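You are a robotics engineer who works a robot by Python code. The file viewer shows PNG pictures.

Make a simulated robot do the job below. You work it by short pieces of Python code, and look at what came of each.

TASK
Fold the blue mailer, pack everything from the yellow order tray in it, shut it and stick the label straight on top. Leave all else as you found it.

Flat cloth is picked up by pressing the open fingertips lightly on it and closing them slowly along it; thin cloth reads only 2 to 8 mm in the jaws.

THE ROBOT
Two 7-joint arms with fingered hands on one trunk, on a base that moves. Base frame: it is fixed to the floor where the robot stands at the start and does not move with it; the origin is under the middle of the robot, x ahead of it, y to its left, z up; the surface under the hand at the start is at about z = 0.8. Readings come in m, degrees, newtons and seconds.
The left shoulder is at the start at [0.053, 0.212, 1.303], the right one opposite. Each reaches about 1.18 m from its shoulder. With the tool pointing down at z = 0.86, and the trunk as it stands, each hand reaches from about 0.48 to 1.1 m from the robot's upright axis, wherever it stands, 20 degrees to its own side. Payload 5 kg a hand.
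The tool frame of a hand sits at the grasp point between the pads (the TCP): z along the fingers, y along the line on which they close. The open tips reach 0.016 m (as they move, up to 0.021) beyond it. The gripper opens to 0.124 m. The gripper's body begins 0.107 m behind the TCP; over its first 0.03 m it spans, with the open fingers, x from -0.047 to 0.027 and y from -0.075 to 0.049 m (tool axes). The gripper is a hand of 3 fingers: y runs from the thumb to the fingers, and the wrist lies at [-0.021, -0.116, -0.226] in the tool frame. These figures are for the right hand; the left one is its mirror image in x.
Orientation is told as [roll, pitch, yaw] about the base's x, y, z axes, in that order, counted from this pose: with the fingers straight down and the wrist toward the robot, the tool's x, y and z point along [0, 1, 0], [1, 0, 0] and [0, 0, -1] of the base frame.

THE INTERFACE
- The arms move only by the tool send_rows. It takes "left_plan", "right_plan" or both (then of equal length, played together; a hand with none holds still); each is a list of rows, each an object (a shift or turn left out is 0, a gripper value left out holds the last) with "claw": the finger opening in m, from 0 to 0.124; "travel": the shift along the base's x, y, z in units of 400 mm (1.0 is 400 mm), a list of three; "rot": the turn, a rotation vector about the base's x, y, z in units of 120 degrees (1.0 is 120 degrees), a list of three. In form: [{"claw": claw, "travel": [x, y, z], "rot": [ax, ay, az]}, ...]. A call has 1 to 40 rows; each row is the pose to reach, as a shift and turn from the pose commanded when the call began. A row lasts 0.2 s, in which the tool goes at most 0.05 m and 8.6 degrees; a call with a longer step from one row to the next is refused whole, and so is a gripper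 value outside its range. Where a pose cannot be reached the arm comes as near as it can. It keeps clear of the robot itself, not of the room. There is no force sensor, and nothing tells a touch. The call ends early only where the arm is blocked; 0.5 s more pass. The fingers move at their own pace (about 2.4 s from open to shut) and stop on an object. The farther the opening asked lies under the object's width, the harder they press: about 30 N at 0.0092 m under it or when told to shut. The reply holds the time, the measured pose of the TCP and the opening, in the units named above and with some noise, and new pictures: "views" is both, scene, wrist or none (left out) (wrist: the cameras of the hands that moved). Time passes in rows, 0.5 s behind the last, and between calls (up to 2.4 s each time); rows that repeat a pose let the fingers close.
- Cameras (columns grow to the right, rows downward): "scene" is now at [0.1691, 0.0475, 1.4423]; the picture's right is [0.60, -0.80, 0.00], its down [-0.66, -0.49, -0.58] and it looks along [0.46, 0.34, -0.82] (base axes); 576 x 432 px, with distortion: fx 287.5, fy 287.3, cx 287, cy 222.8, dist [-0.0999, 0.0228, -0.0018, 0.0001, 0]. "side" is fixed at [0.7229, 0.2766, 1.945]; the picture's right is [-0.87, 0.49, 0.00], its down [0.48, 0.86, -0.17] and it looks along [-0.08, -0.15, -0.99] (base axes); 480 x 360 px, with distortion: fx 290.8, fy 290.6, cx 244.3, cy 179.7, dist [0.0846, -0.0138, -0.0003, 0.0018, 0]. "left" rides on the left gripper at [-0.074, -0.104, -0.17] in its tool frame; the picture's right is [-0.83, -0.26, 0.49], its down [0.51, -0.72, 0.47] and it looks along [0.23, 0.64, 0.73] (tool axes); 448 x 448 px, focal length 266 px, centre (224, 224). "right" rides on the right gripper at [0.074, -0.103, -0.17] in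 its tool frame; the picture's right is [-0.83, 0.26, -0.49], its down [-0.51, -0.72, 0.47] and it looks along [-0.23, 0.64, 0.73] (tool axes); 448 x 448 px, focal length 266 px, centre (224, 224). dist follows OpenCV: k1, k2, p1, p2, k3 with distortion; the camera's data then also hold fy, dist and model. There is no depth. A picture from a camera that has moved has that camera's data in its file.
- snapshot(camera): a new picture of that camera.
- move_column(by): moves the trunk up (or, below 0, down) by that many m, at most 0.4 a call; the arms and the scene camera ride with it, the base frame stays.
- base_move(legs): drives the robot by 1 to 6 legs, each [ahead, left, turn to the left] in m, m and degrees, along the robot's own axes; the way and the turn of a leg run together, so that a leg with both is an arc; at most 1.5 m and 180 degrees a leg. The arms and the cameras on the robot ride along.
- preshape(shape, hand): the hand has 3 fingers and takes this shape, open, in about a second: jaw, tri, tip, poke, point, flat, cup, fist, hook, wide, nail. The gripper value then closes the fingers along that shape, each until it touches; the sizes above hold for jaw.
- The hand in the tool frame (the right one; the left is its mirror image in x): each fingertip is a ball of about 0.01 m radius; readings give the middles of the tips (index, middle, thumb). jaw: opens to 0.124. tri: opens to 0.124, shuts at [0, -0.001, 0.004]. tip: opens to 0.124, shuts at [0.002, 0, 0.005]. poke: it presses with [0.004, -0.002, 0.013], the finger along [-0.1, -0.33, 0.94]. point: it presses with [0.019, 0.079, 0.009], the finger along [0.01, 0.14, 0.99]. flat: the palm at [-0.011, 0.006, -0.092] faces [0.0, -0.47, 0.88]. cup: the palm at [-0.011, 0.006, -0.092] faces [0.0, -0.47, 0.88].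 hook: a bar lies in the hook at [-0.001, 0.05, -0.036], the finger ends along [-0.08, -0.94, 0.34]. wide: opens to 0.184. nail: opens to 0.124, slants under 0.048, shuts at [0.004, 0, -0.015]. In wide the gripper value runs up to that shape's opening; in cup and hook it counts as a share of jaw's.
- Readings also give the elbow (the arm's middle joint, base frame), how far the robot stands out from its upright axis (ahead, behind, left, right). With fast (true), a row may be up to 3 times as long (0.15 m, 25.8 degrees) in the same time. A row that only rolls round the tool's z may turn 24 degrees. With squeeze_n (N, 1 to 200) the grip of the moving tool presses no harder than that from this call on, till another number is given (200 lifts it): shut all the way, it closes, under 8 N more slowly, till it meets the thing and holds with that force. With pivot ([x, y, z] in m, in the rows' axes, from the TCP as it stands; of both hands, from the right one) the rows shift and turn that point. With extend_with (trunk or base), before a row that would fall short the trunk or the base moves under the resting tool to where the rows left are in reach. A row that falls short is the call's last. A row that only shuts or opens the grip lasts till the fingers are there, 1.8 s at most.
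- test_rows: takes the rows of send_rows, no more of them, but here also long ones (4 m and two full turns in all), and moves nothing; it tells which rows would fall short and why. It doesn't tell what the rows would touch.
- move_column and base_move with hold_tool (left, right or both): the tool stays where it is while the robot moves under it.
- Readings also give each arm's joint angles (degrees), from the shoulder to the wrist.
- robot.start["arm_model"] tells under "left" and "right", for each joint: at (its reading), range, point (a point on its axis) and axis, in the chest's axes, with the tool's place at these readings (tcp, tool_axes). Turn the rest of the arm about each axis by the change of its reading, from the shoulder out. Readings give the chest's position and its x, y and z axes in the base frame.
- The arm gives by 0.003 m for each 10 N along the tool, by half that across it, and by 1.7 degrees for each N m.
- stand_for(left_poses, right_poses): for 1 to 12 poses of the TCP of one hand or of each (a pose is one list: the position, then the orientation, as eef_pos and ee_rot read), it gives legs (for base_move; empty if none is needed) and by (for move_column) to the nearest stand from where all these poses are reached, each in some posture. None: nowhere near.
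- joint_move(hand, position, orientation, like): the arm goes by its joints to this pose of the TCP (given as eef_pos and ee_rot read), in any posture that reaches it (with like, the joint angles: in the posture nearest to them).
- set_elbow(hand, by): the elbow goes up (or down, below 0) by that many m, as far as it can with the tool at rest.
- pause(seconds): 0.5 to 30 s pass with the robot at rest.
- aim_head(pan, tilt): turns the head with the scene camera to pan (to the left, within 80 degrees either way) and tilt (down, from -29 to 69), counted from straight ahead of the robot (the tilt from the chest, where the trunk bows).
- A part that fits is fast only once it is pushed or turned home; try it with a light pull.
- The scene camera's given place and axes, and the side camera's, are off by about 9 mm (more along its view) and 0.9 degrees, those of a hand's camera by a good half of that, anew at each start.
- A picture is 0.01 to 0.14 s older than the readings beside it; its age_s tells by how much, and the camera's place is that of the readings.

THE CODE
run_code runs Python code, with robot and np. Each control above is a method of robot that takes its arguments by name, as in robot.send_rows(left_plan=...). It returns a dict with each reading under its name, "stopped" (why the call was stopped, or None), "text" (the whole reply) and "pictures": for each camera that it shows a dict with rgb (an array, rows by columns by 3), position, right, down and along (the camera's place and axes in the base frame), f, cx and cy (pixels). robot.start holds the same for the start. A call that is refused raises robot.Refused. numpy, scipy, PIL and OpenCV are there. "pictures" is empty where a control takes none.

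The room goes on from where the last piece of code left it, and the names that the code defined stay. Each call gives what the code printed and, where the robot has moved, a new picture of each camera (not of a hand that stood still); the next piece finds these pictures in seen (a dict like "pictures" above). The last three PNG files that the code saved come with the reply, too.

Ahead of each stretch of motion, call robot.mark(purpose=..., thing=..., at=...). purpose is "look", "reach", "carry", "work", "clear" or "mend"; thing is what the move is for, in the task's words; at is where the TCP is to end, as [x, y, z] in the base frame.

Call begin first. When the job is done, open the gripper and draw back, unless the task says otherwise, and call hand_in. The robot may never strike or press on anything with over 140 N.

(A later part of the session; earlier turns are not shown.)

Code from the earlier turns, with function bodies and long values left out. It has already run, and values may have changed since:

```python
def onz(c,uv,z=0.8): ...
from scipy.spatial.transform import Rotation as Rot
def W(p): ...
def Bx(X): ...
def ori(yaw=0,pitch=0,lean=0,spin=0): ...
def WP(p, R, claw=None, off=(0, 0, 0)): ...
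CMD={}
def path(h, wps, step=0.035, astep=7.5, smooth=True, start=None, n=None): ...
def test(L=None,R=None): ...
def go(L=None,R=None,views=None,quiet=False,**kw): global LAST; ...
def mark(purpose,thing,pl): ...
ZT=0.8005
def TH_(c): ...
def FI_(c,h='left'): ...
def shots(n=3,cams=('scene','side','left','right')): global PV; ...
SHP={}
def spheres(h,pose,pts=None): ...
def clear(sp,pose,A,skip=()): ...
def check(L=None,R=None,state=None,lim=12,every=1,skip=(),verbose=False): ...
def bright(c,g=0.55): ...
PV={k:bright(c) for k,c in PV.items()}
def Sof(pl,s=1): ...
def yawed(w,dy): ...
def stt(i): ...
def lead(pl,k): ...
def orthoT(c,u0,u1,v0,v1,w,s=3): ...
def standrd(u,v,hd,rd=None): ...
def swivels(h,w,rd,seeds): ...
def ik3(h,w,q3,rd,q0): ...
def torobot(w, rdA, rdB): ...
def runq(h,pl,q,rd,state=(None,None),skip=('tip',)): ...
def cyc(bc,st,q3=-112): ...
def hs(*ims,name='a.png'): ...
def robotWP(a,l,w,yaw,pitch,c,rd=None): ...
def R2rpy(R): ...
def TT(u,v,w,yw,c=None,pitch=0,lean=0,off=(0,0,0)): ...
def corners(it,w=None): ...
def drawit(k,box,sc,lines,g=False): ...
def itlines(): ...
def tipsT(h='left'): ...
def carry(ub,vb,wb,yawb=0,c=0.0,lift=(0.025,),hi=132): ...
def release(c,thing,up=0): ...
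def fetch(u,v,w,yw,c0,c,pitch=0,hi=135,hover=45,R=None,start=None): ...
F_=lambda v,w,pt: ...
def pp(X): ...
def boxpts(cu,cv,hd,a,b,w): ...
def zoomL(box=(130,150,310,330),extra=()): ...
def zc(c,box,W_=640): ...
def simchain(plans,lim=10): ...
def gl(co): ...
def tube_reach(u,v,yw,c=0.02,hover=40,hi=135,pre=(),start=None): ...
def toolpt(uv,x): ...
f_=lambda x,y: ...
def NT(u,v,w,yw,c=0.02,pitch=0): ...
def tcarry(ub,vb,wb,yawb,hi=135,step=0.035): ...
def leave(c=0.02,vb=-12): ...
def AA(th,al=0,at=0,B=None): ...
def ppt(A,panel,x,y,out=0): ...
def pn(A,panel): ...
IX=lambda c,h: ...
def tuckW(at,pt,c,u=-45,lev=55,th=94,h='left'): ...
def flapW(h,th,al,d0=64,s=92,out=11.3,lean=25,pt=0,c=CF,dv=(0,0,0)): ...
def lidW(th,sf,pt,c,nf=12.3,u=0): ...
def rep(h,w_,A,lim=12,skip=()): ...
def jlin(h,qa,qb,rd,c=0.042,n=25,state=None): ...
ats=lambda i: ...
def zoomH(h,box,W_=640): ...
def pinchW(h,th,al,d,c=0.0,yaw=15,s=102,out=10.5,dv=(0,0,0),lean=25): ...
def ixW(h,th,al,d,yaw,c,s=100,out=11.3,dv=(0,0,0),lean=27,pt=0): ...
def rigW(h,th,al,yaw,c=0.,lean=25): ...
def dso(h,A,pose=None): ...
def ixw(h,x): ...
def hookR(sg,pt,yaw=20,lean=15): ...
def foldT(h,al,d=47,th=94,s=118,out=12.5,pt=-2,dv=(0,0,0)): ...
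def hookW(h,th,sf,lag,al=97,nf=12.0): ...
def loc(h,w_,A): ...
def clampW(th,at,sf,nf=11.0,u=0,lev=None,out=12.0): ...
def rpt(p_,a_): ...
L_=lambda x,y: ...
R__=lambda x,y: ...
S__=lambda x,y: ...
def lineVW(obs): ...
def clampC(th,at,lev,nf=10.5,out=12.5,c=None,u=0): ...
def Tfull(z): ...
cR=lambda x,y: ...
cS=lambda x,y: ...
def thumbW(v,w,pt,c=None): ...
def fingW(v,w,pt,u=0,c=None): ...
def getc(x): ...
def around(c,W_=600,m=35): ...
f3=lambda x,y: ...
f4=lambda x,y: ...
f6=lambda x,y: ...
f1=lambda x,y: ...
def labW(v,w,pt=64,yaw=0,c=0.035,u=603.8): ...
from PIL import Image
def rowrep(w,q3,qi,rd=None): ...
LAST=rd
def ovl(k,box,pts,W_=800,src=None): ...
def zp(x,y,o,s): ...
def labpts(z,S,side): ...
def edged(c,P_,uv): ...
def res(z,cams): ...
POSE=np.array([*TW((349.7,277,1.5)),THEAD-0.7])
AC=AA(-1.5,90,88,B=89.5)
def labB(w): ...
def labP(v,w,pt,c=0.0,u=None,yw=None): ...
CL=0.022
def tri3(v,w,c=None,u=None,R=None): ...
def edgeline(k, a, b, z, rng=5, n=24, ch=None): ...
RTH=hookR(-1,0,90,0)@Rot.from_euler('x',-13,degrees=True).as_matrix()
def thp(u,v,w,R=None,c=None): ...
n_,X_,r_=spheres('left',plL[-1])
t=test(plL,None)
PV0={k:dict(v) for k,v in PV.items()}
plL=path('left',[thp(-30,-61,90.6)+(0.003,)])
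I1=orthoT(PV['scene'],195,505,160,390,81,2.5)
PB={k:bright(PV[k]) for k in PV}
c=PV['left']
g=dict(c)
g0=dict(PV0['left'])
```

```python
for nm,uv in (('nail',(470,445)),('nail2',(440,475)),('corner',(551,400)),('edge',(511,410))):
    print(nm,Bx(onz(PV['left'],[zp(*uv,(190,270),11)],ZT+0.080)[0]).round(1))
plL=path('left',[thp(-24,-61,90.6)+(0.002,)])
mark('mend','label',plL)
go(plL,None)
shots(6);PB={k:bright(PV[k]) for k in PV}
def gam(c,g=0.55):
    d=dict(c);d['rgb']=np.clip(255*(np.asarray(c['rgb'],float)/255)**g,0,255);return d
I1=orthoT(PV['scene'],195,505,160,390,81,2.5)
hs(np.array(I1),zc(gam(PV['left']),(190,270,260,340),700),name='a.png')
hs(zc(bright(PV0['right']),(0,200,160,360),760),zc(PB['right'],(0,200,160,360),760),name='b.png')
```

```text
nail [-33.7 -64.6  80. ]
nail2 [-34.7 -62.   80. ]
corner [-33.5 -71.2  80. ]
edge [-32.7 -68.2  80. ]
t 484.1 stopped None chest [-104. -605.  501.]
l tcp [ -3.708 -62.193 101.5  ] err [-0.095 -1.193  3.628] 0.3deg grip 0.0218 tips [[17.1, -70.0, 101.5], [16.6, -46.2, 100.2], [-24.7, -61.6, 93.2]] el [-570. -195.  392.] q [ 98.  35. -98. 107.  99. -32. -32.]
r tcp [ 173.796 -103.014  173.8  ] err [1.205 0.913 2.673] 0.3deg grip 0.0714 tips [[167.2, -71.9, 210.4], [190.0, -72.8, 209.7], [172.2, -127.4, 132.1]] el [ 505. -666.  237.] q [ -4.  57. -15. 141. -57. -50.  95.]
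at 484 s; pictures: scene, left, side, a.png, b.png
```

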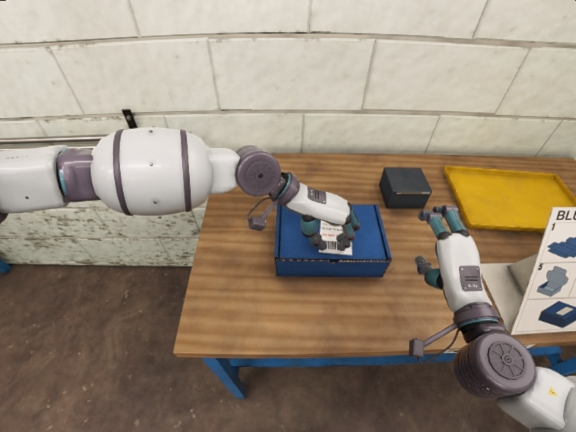

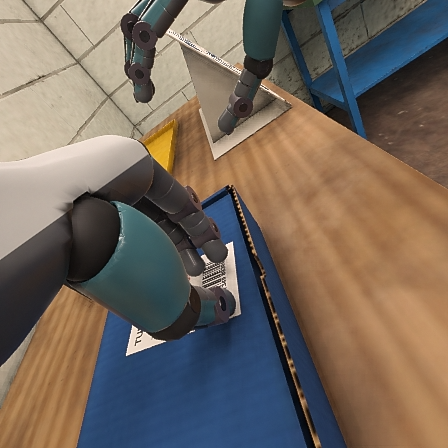

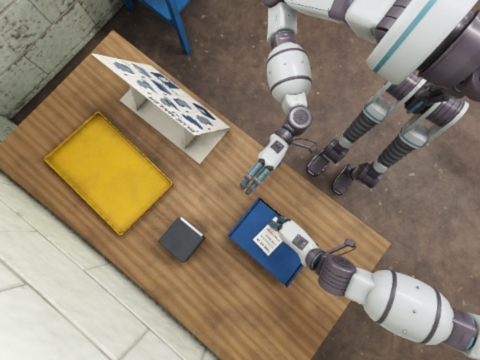

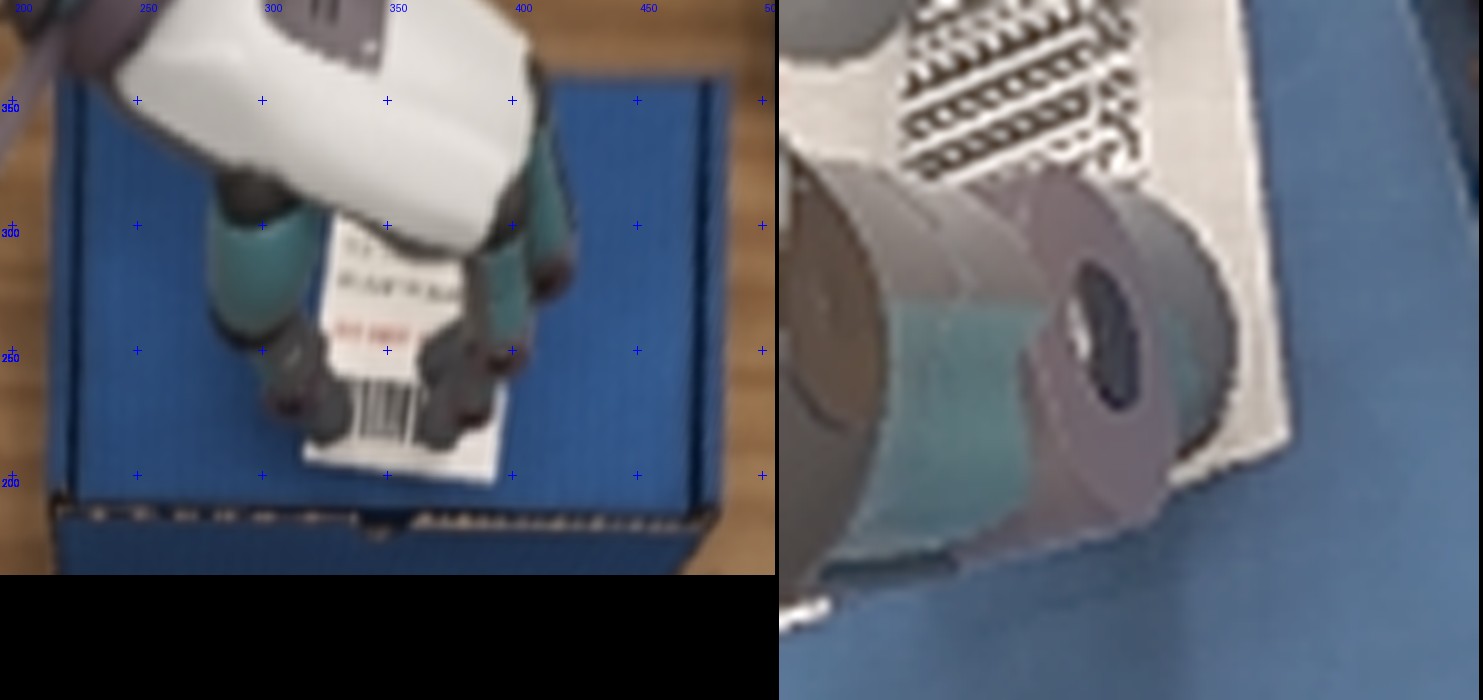

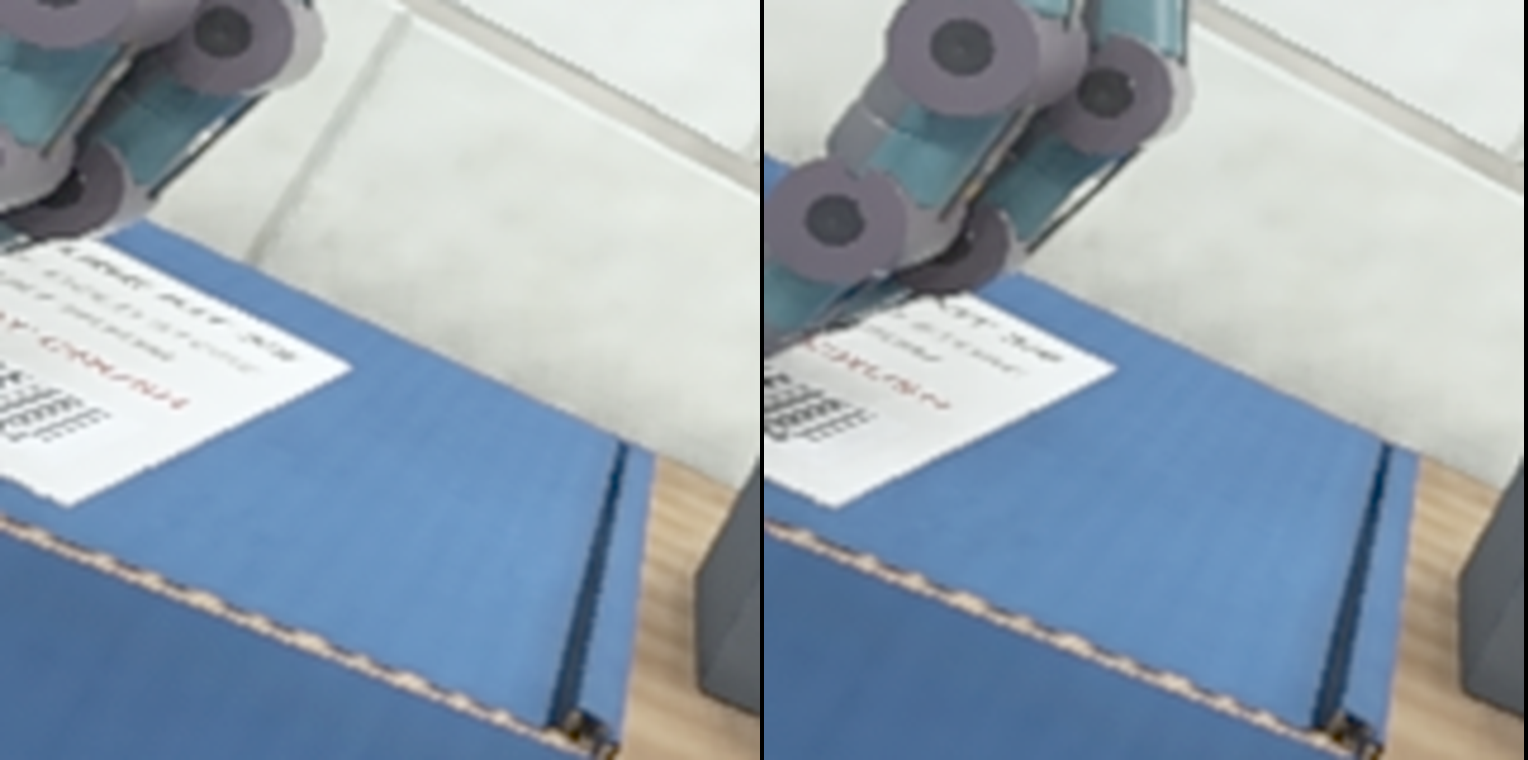

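```python
CP=0.058;CR=0.066;PTR=48
RLP=hookR(-1,0,90,0)@Rot.from_euler('x',-1.2,degrees=True).as_matrix()
PIV=np.array([2.,27.])
plL=path('left',[thp(-24,-60,106)+(0.007,),thp(-8,-5,116,R=RLP,c=0.05)+(0.022,),thp(1,25,108,R=RLP,c=CP)+(0.014,),thp(*PIV,99,R=RLP,c=CP)+(0.005,),thp(*PIV,92,R=RLP,c=CP)+(0.0035,)])
def padR(ang,w,c0=(5.,-62.),yw0=-3):
    d=np.array(c0)-PIV;t=np.radians(ang);p=PIV+np.array([d[0]*np.cos(t)-d[1]*np.sin(t),d[0]*np.sin(t)+d[1]*np.cos(t)])
    return WP((*p,w),ori(yaw=yw0+ang,pitch=PTR),CR,FI_(CR,'right'))
plR=path('right',[WP((110,-72,150),ori(yaw=-2,pitch=51),CR,FI_(CR,'right'))+(0.02,),WP((25,-64,118),ori(yaw=-3,pitch=PTR),CR,FI_(CR,'right'))+(0.017,),padR(0,97)+(0.008,)])
POSE2=np.array([*W((0,-4.5,1.5)),POSE[3]-0.5])
print(len(plL),len(plR));check(plL,plR,state=(POSE2,AC),lim=6,verbose=6)
for h,w in(('left',plL[-1]),('right',padR(0,88)),('right',padR(6,88))):
    n_,X_,r_=spheres(h,w);print([(a,Bx(x).round(1).tolist()) for a,x in zip(n_,X_) if 'tip' in a or a in('cam','wrist')],{k:(int(v[0]),v[1]) for k,v in clear((n_,X_,r_),POSE2,AC).items() if v[0]<15})
t=test(plL,plR)
```

```text
12 14
0  l q[ 99  36 -98 108  99 -32 -32] el[-224   89  395] r q[ -2  55 -19 140 -57 -50  92] el[ 835 -390  219]
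3  HANDS ixpip-ixtip 32
4  HANDS ixpip-ixtip 32
6  l q[105  23 -99  92 101 -44 -29] el[-128  141  430] r q[  9  41 -33 137 -55 -55  76] el[ 750 -363  124]
9  l:mdtip-lid 5
10  l:mdtip-lid 2
11  l:mdtip-lid -1
12  l q[103  22 -99  90 101 -43 -31] el[-119  142  418] r q[ 12  33 -39 132 -58 -57  72] el[ 690 -350   80] l:mdtip-lid -1
13  l q[103  22 -99  90 101 -43 -31] el[-119  142  418] r q[ 12  32 -39 131 -58 -57  73] el[ 687 -350   79] l:mdtip-lid -1
[('ixtip', [80.5, 18.0, 91.3]), ('mdtip', [80.5, 43.0, 91.3]), ('thtip', [2.0, 27.0, 91.7]), ('wrist', [-79.3, 48.0, 318.8]), ('cam', [-70.3, -50.0, 273.0])] {'lid': (-1, 'mdtip')}
[('ixtip', [-7.5, -61.3, 88.0]), ('mdtip', [17.5, -62.7, 88.0]), ('thtip', [-1.6, -121.1, 25.1]), ('wrist', [7.9, -340.4, 124.3]), ('cam', [-87.9, -295.8, 99.4])] {'lid': (-1, 'ixtip')}
[('ixtip', [1.8, -61.9, 88.0]), ('mdtip', [26.8, -60.5, 88.0]), ('thtip', [13.9, -120.7, 25.1]), ('wrist', [46.3, -337.8, 124.3]), ('cam', [-53.6, -303.5, 99.4])] {'lid': (-1, 'mdtip')}
every row is in reach
left fingertips at the last pose, as now bent (base frame): [[0.705, 0.307, 0.891], [0.727, 0.316, 0.891], [0.697, 0.35, 0.891]]
right fingertips at the last pose, as now bent (base frame): [[0.607, 0.344, 0.9], [0.615, 0.321, 0.9], [0.548, 0.315, 0.831]]
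at 484 s; pictures: scene, side
```

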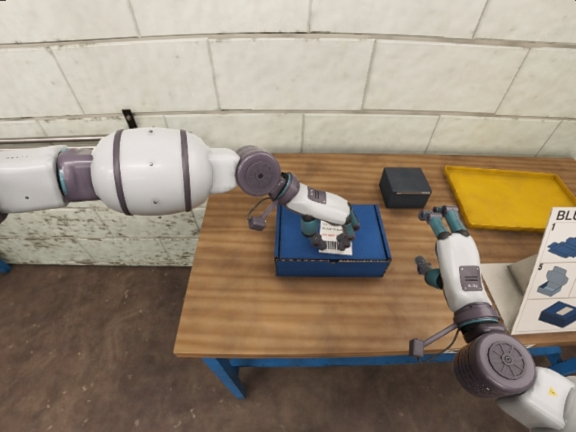

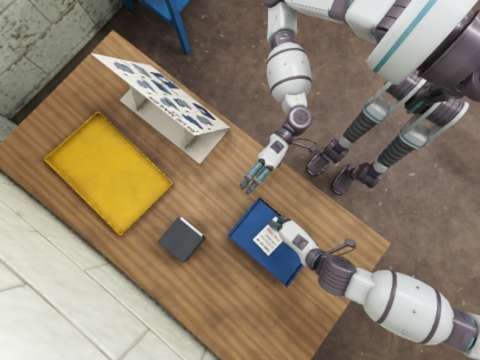

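```python
plR2=[CMD['right']]*1+plR
mark('mend','label',plR2)
go(plL,plR2,squeeze_n=30)
shots(4);PB={k:bright(PV[k]) for k in PV}
print(LAST['left_fingertips'],LAST['right_fingertips'])
hs(zc(gam(PV['right'],0.7),(100,130,320,350),760),zc(gam(PV['left'],0.7),(150,120,448,400),800),name='a.png')
```

```text
t 487.4 stopped None chest [-104. -604.  501.]
l tcp [41.617 26.176 99.   ] err [ 0.178 -0.824  3.673] 0.4deg grip 0.0578 tips [[79.8, 18.3, 94.1], [81.2, 42.4, 94.0], [2.3, 26.9, 95.6]] el [-465. -141.  417.] q [103.  22. -98.  90. 100. -44. -30.]
r tcp [ -0.495 -95.221  67.1  ] err [-0.307 -1.109 -1.157] 0.2deg grip 0.066 tips [[-7.1, -61.8, 96.6], [15.2, -63.9, 94.9], [-1.4, -121.6, 31.6]] el [ 345. -625.   78.] q [ 12.  32. -39. 131. -59. -56.  73.]
[[-0.0079, 0.0381, 0.0054], [0.0162, 0.0395, 0.0056], [0.0007, -0.0394, 0.0029]] [[0.0082, 0.044, 0.005], [-0.0141, 0.0421, 0.0054], [-0.0004, -0.0441, 0.004]]
at 487 s; pictures: scene, right, left, side, a.png
```

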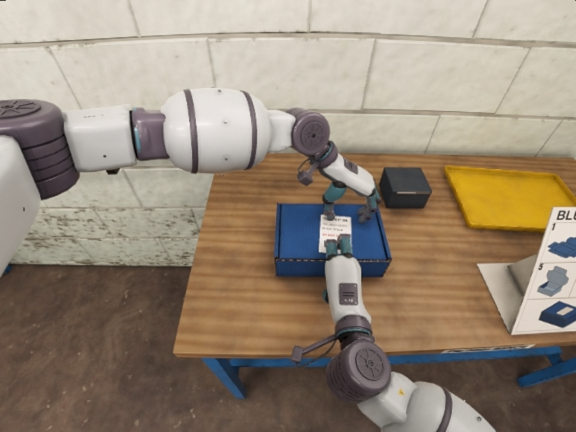

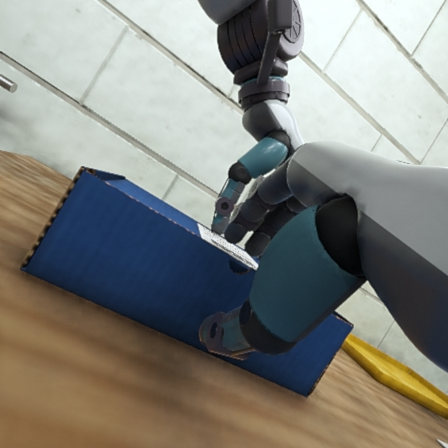

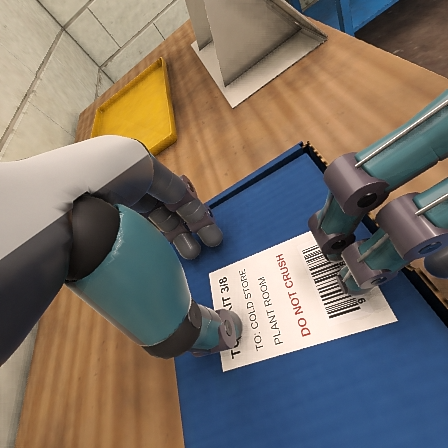

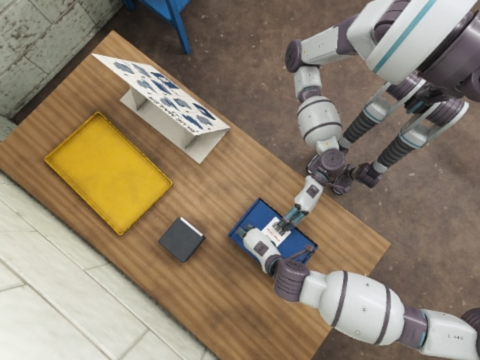

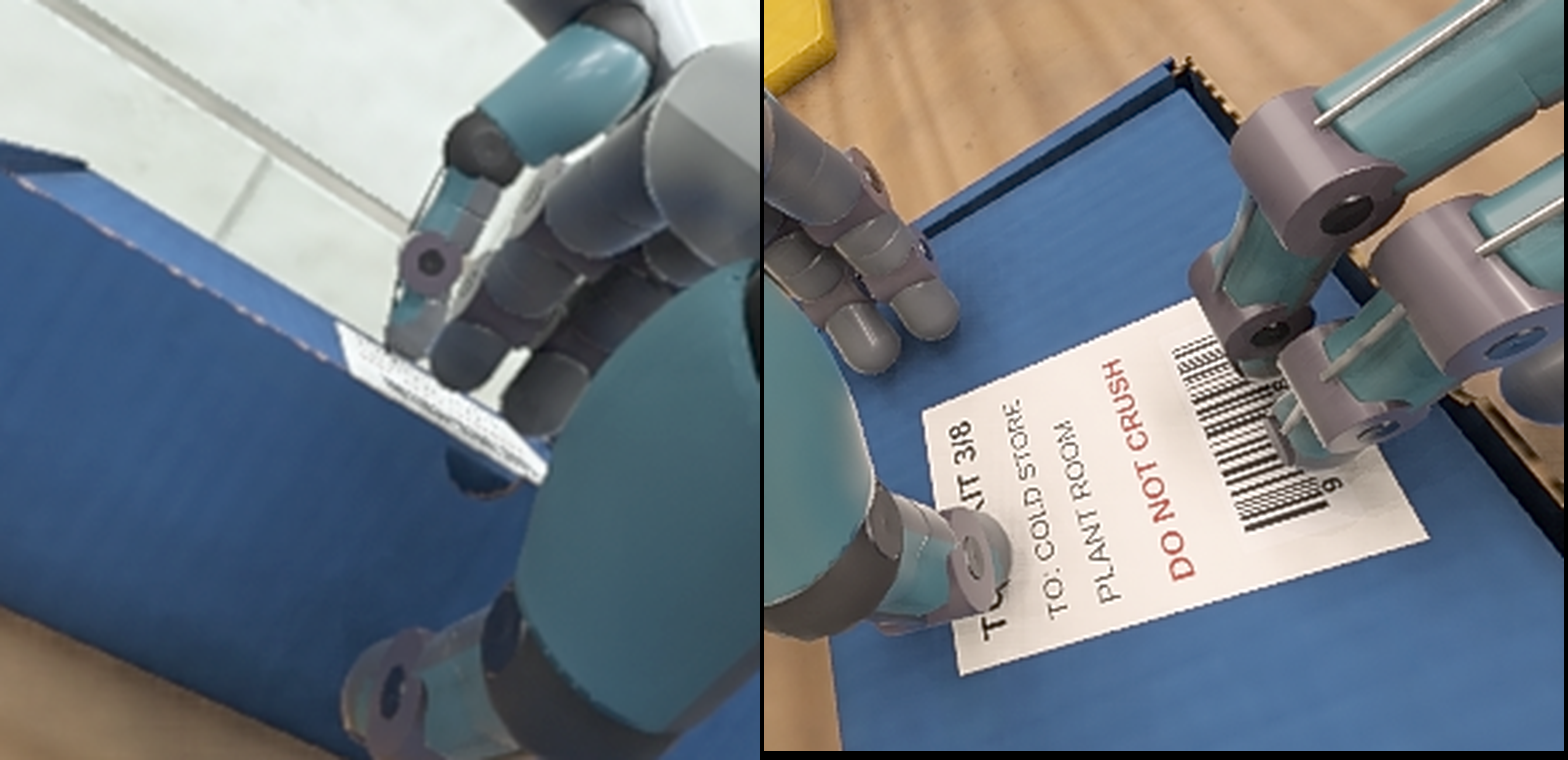

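```python
def labmeas(dl=0,dr=0):
    print('label left',edgeline('left',(-32+dl,-62),(-23,20),81.5,rng=12),'| far',edgeline('left',(22,36),(48,33),83,rng=8))
    print('lid back',edgeline('left',(-70,82),(-20,82),82.5,rng=8))
labmeas()
plR=path('right',[padR(0,92.5)+(0.003,),padR(0.5,90.8)+(0.0015,),padR(4,90.5)+(0.0015,)],smooth=False)
print(len(plR))
mark('mend','label',plR)
go(None,plR)
PV0={k:dict(v) for k,v in PV.items()}
shots(4);PB={k:bright(PV[k]) for k in PV}
print(LAST['right_fingertips']);labmeas(3)
hs(zc(gam(PV['right'],0.7),(100,130,320,350),760),zc(gam(PV['left'],0.7),(150,120,448,400),800),name='a.png')
```

```text
label left head -6.50 mid -26.7 rms 0.03 n24 | far head -5.97 mid 35.7 rms 0.12 n21
lid back head -3.61 mid 82.0 rms 0.64 n24
8
t 489.5 stopped None chest [-104. -604.  501.]
l tcp [41.633 26.492 98.5  ] err [ 0.194 -0.508  3.173] 0.4deg grip 0.059 tips [[79.8, 18.6, 93.6], [81.2, 42.7, 93.5], [2.3, 27.2, 95.1]] el [-465. -141.  417.] q [103.  22. -98.  90. 100. -44. -31.]
r tcp [  8.578 -94.253  60.3  ] err [ 0.312 -0.283 -1.457] 0.2deg grip 0.066 tips [[-0.2, -61.2, 89.6], [22.1, -61.9, 88.0], [9.4, -120.8, 24.9]] el [ 371. -624.   95.] q [ 12.  36. -38. 131. -57. -52.  75.]
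[[0.0082, 0.044, 0.005], [-0.0141, 0.0421, 0.0054], [-0.0004, -0.0441, 0.004]]
label left head -6.50 mid -27.0 rms 0.04 n23 | far head -1.77 mid 34.5 rms 3.74 n24
lid back head -3.54 mid 82.8 rms 0.63 n24
at 489 s; pictures: scene, right, side, a.png
```

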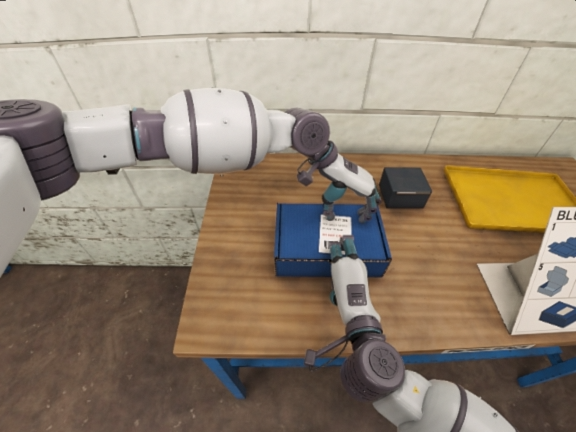

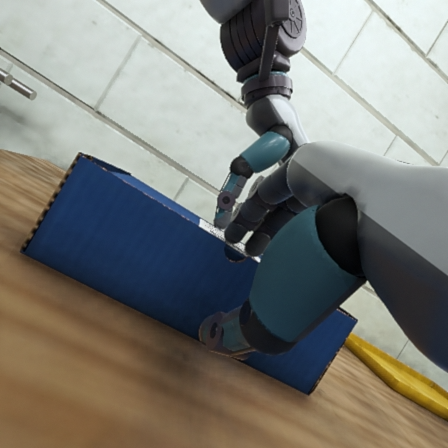

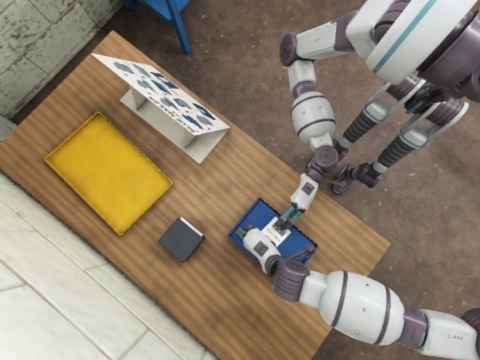

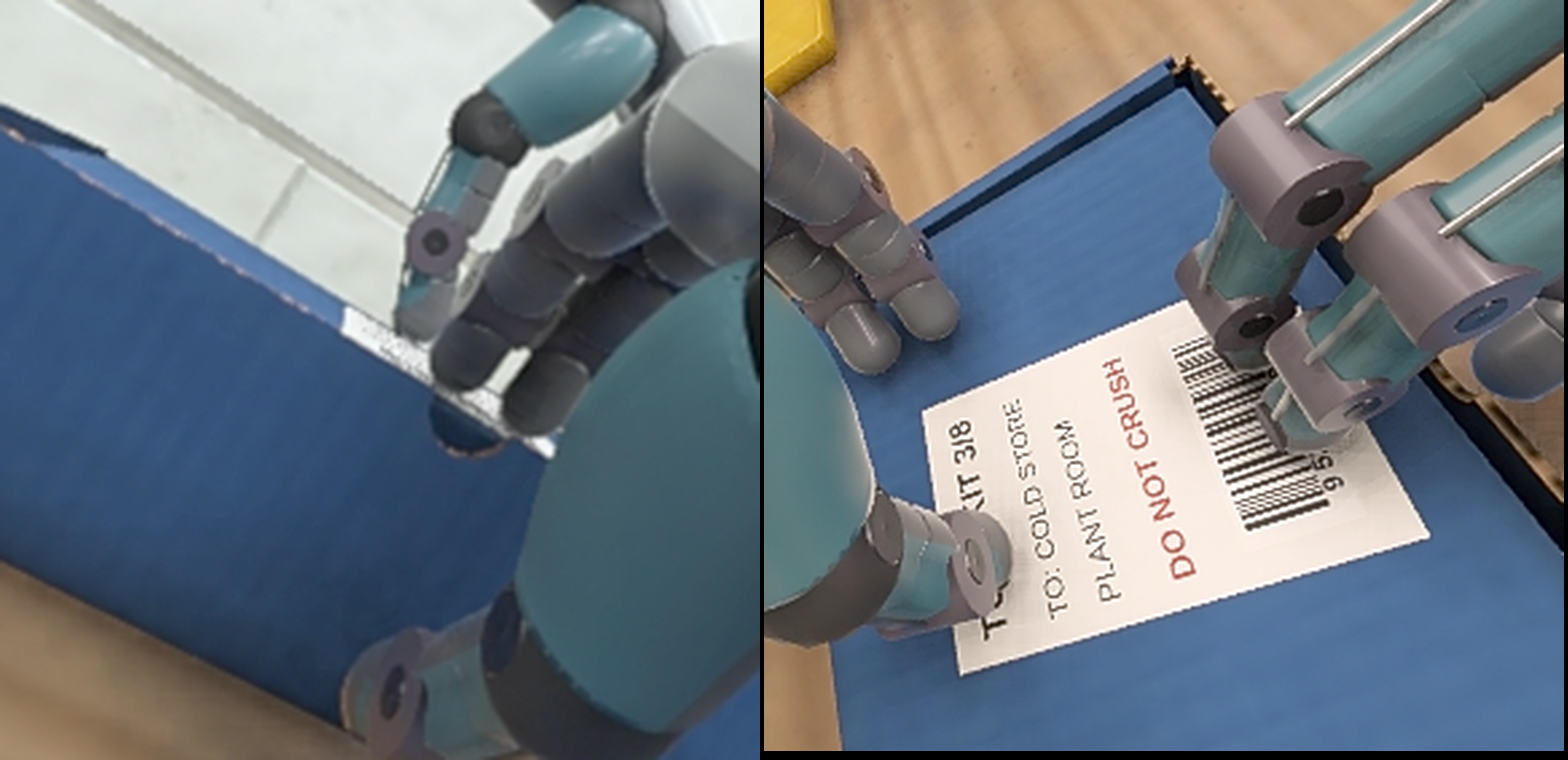

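```python
plR=path('right',[padR(4.3,88.2)+(0.0013,),padR(8,87.8)+(0.0015,)],smooth=False)
print(len(plR))
mark('mend','label',plR)
go(None,plR)
shots(4);PB={k:bright(PV[k]) for k in PV}
print(LAST['right_fingertips'])
def labmeas(dl=0):
    print('label left',edgeline('left',(-32+dl,-62),(-23,20),81,rng=10))
    print('lid back',edgeline('left',(-48,82),(-18,82),82.5,rng=6),'| right wall',edgeline('left',(133,-85),(134,-10),83,rng=5))
labmeas(2)
hs(zc(gam(PV['right'],0.7),(100,130,320,350),760),zc(gam(PV['left'],0.7),(150,120,448,400),800),name='a.png')
```

```text
8
t 491.6 stopped None chest [-104. -605.  501.]
l tcp [41.71  26.139 99.2  ] err [ 0.271 -0.861  3.873] 0.4deg grip 0.0582 tips [[79.9, 18.2, 94.3], [81.3, 42.3, 94.2], [2.4, 25.8, 94.4]] el [-465. -141.  417.] q [103.  22. -98.  90. 100. -44. -30.]
r tcp [ 16.251 -94.671  60.3  ] err [-0.438 -1.433  1.243] 0.2deg grip 0.0669 tips [[5.6, -62.1, 88.7], [29.5, -60.2, 89.6], [19.0, -121.0, 24.8]] el [ 399. -621.  113.] q [ 11.  40. -37. 131. -55. -48.  78.]
[[0.0078, 0.0434, 0.0059], [-0.0162, 0.044, 0.0052], [-0.0004, -0.0441, 0.004]]
label left head -6.57 mid -27.7 rms 0.04 n23
lid back head -0.47 mid 81.5 rms 0.10 n24 | right wall head -0.42 mid 132.5 rms 0.09 n24
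at 492 s; pictures: scene, right, side, a.png
```

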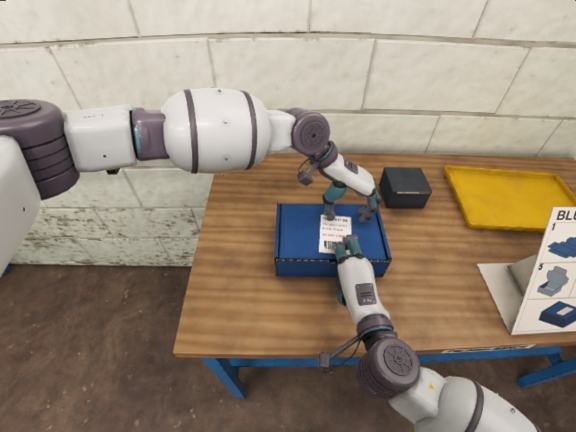

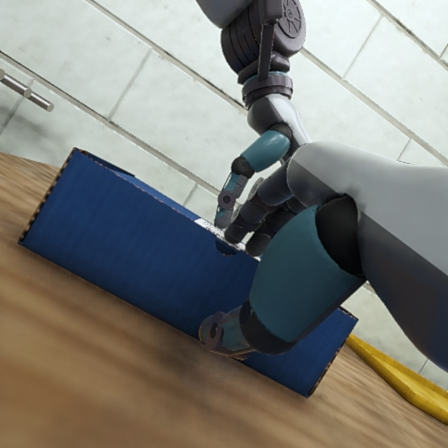

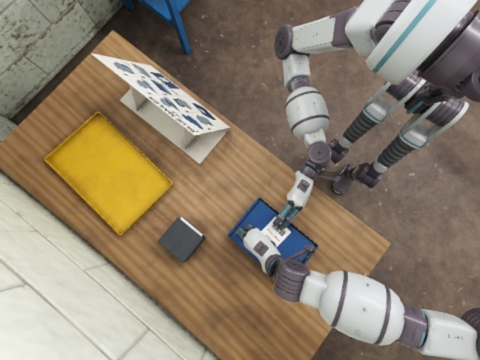

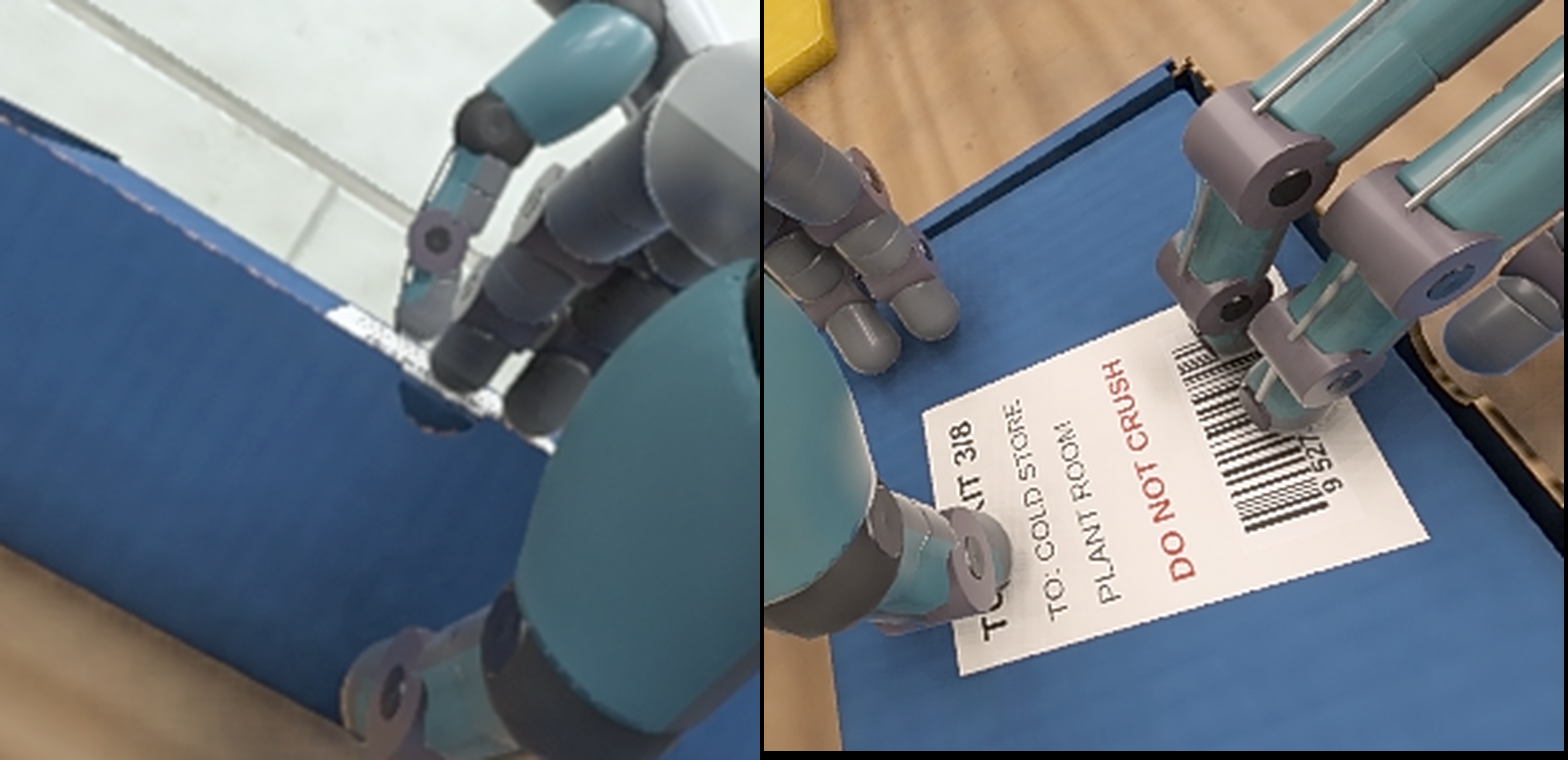

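```python
CN=0.045
def nailR(u,v,w,pt=8): return WP((u,v,w),ori(yaw=-3,pitch=pt,lean=2),CN,(-16,CN*500+10,5))
cur=CMD['right']
plR=path('right',[padR(8,100)+(0.007,),nailR(-8,-60,118,30)+(0.02,),nailR(-45,-61,108,10)+(0.015,),nailR(-47,-62,95)+(0.006,),nailR(-47,-62,88.5)+(0.0033,)])
Rup=hookR(-1,0,90,0)@Rot.from_euler('x',2.5,degrees=True).as_matrix()
fL=Bx(CMD['left'][0]+CMD['left'][1]@np.array(FI_(CP,'left'))*0.001)
wL=WP(fL,Rup,CP,FI_(CP,'left'))
plL=path('left',[wL],n=4)
print(fL,len(plR));check(plL,plR,state=(POSE2,AC),lim=6,verbose=4)
for h,w in(('left',plL[-1]),('right',plR[-1]),('right',nailR(-26,-62,88.5))):
    n_,X_,r_=spheres(h,w);print([(a,Bx(x).round(1).tolist()) for a,x in zip(n_,X_) if 'tip' in a or a in('cam','wrist')],{k:(int(v[0]),v[1]) for k,v in clear((n_,X_,r_),POSE2,AC).items() if v[0]<15})
t=test(plL,plR)
```

```text
[80.531 30.5   91.344] 12
0  l q[103  21 -99  90 100 -44 -30] el[-117  143  417] r q[ 11  40 -37 132 -54 -48  77] el[ 741 -348  115] l:mdtip-lid -1 r:mdtip-lid 4
1  l:mdtip-lid -1
2  l:mdtip-lid -1
3  l:mdtip-lid -1
4  l q[ 104   20 -100   89   99  -46  -28] el[-107  148  428] r q[ 25  29 -40 139 -27 -78  54] el[ 664 -258   68] l:mdtip-lid -1
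5  l:mdtip-lid -1
6  l:mdtip-lid -1
7  l:mdtip-lid -1
8  l q[ 104   20 -100   89   99  -46  -28] el[-107  148  428] r q[ 34  20 -37 136  -7 -98  45] el[ 595 -184   54] l:mdtip-lid -1
9  l:mdtip-lid -1 r:mdtip-lid 5
10  l:mdtip-lid -1 r:mdtip-lid 2
11  l q[ 104   20 -100   89   99  -46  -28] el[-107  148  428] r q[ 33  21 -37 135  -7 -97  45] el[ 597 -189   53] l:mdtip-lid -1 r:mdtip-lid -1
[('ixtip', [80.5, 18.0, 91.3]), ('mdtip', [80.5, 43.0, 91.3]), ('thtip', [2.2, 27.0, 96.8]), ('wrist', [-64.3, 48.0, 328.7]), ('cam', [-58.3, -50.0, 282.4])] {'lid': (-1, 'mdtip')}
[('ixtip', [-71.9, -60.7, 89.6]), ('mdtip', [-47.0, -62.0, 88.7]), ('thtip', [-66.6, -126.2, 82.1]), ('wrist', [-44.1, -241.6, 296.3]), ('cam', [-142.7, -222.1, 255.3])] {'lid': (0, 'mdtip')}
[('ixtip', [-50.9, -60.7, 89.6]), ('mdtip', [-26.0, -62.0, 88.7]), ('thtip', [-45.6, -126.2, 82.1]), ('wrist', [-23.1, -241.6, 296.3]), ('cam', [-121.7, -222.1, 255.3])] {'lid': (-1, 'mdtip')}
every row is in reach
left fingertips at the last pose, as now bent (base frame): [[0.712, 0.291, 0.891], [0.734, 0.299, 0.891], [0.691, 0.366, 0.896]]
right fingertips at the last pose, as now bent (base frame): [[0.592, 0.405, 0.89], [0.6, 0.383, 0.89], [0.513, 0.371, 0.88]]
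at 492 s; pictures: scene, side
```

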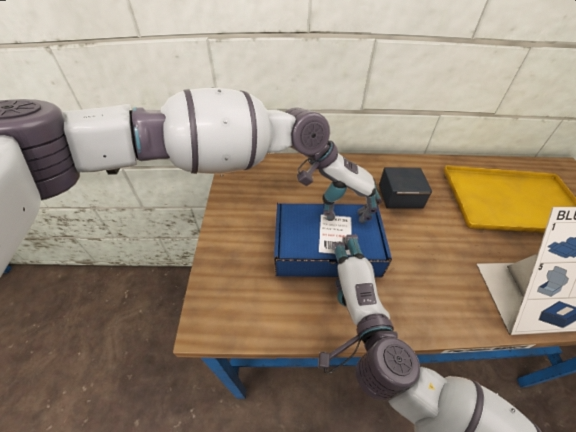

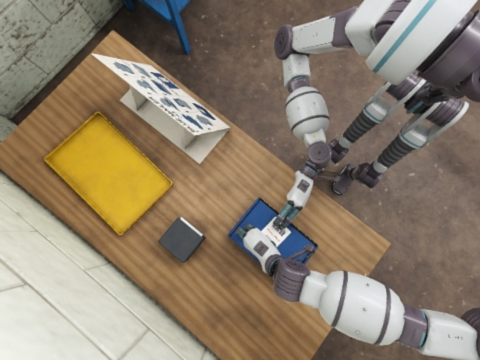

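```python
mark('mend','label',plR)
go(plL,plR)
shots(4);PB={k:bright(PV[k]) for k in PV}
print(LAST['right_fingertips'])
hs(zc(gam(PV['right'],0.7),(130,160,330,360),760),zc(gam(PV['left'],0.7),(150,120,448,420),760),name='a.png')
```

```text
t 494.5 stopped None chest [-104. -604.  501.]
l tcp [ 42.126  27.48  100.2  ] err [0.349 0.48  2.359] 0.7deg grip 0.0581 tips [[80.5, 19.9, 93.8], [81.4, 43.7, 93.4], [2.6, 27.1, 97.1]] el [-455. -134.  431.] q [ 105.   20. -100.   90.  100.  -45.  -29.]
r tcp [-65.605 -94.824  91.2  ] err [-0.931 -0.826  1.714] 0.4deg grip 0.0457 tips [[-72.8, -61.1, 91.4], [-48.8, -62.3, 91.1], [-67.2, -127.3, 82.9]] el [ 255. -460.   56.] q [ 33.  20. -38. 135.  -8. -97.  45.]
[[0.0089, 0.0329, 0.005], [-0.0151, 0.033, 0.0045], [-0.0003, -0.0334, 0.0035]]
at 494 s; pictures: scene, right, side, a.png
```

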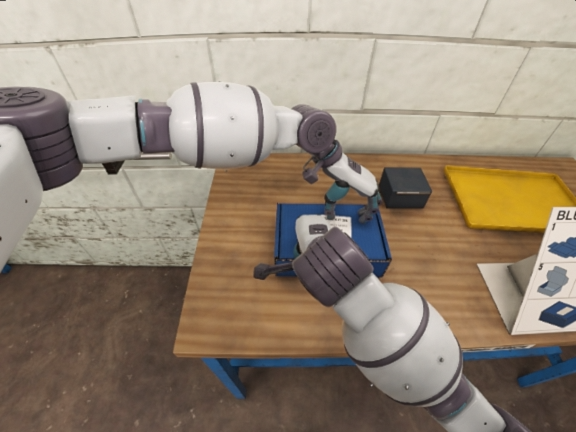

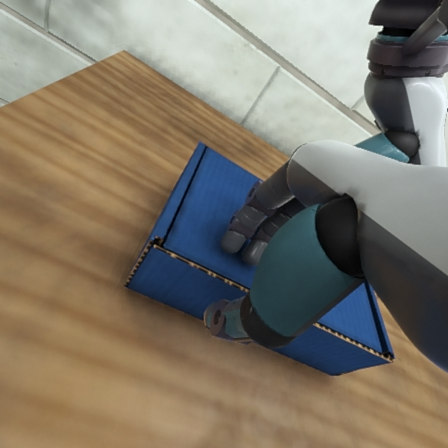

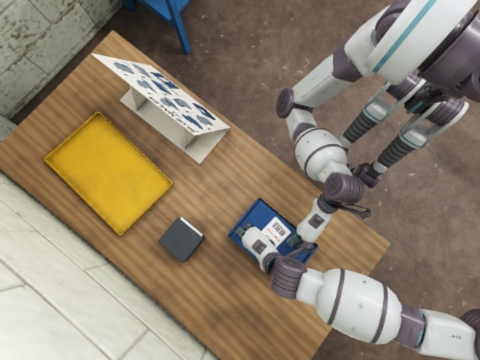

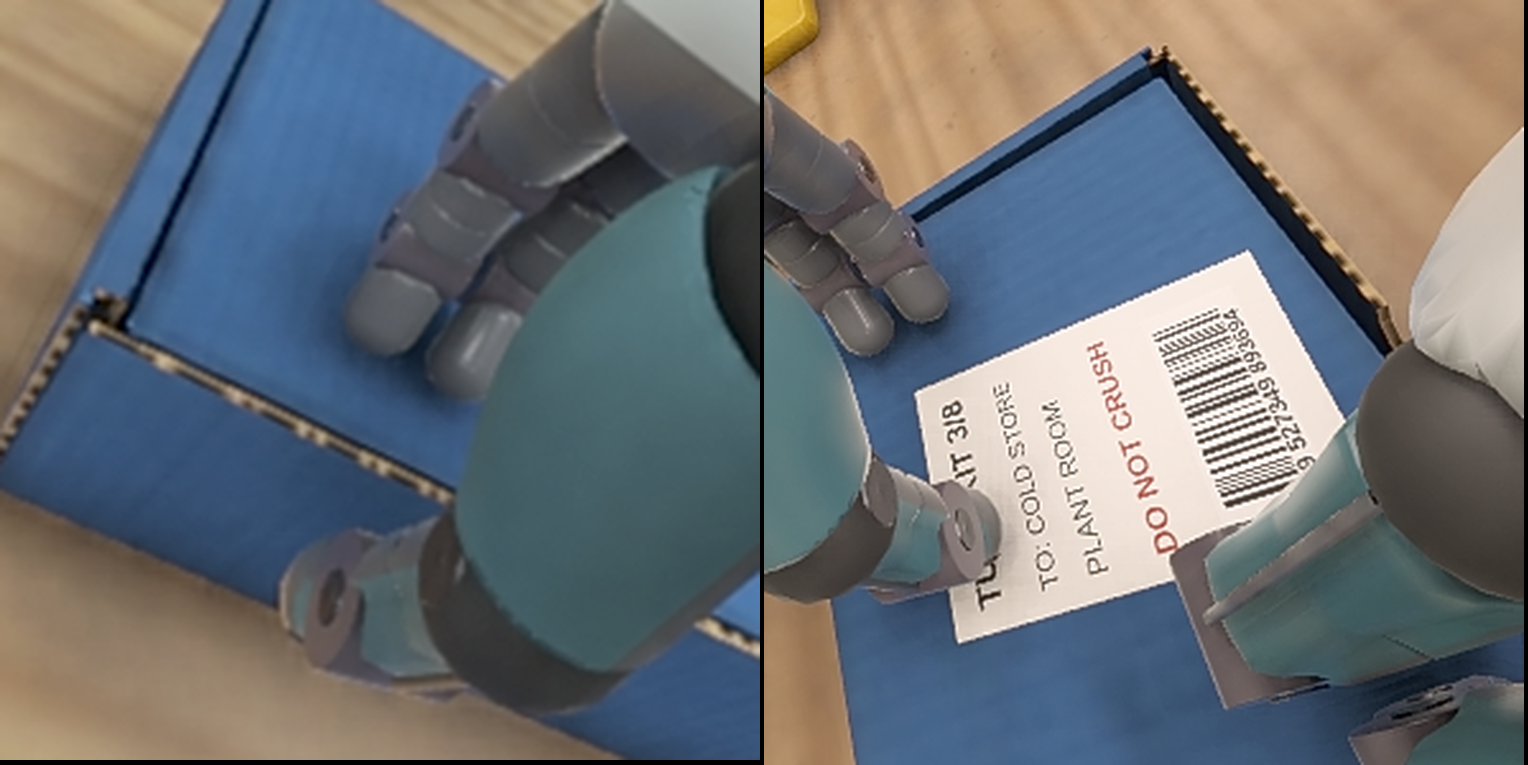

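```python
def labmeas():
    print('label right',edgeline('left',(46,-70),(55,25),81,rng=9),'| far',edgeline('left',(25,35),(50,33),83,rng=4))
    print('lid back',edgeline('left',(-48,82),(-18,82),82.5,rng=6),'| right wall',edgeline('left',(133,-85),(134,-10),83,rng=5))
labmeas()
plR=path('right',[nailR(-30,-62,88)+(0.0025,)])
mark('mend','label',plR)
go(None,plR)
shots(4);PB={k:bright(PV[k]) for k in PV}
print(LAST['right_fingertips']);labmeas()
hs(zc(gam(PV['right'],0.7),(130,160,330,360),760),zc(gam(PV['left'],0.7),(150,120,448,420),760),name='a.png')
```

```text
label right head -6.97 mid 50.4 rms 0.08 n23 | far head -5.81 mid 36.8 rms 0.09 n24
lid back head -0.28 mid 82.8 rms 0.10 n24 | right wall head -0.26 mid 135.1 rms 0.09 n24
t 496.4 stopped None chest [-105. -605.  501.]
l tcp [ 41.997  27.423 100.5  ] err [0.219 0.423 2.659] 0.9deg grip 0.0583 tips [[79.1, 19.0, 94.0], [82.2, 43.9, 95.1], [2.5, 27.1, 97.4]] el [-455. -134.  431.] q [ 105.   20. -100.   90.  100.  -45.  -29.]
r tcp [-50.657 -94.754  90.9  ] err [-2.983 -0.755  1.914] 0.7deg grip 0.0451 tips [[-58.1, -61.1, 91.1], [-33.9, -63.2, 90.5], [-52.1, -127.2, 82.5]] el [ 267. -471.   56.] q [ 32.  22. -36. 136.  -6. -96.  44.]
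[[0.0089, 0.0329, 0.005], [-0.0154, 0.0319, 0.0046], [-0.0003, -0.0334, 0.0035]]
label right head -6.28 mid 52.1 rms 0.06 n23 | far head -5.41 mid 34.9 rms 0.09 n24
lid back head 0.22 mid 79.3 rms 0.08 n24 | right wall head 0.44 mid 136.3 rms 0.04 n24
at 496 s; pictures: scene, right, side, a.png
```

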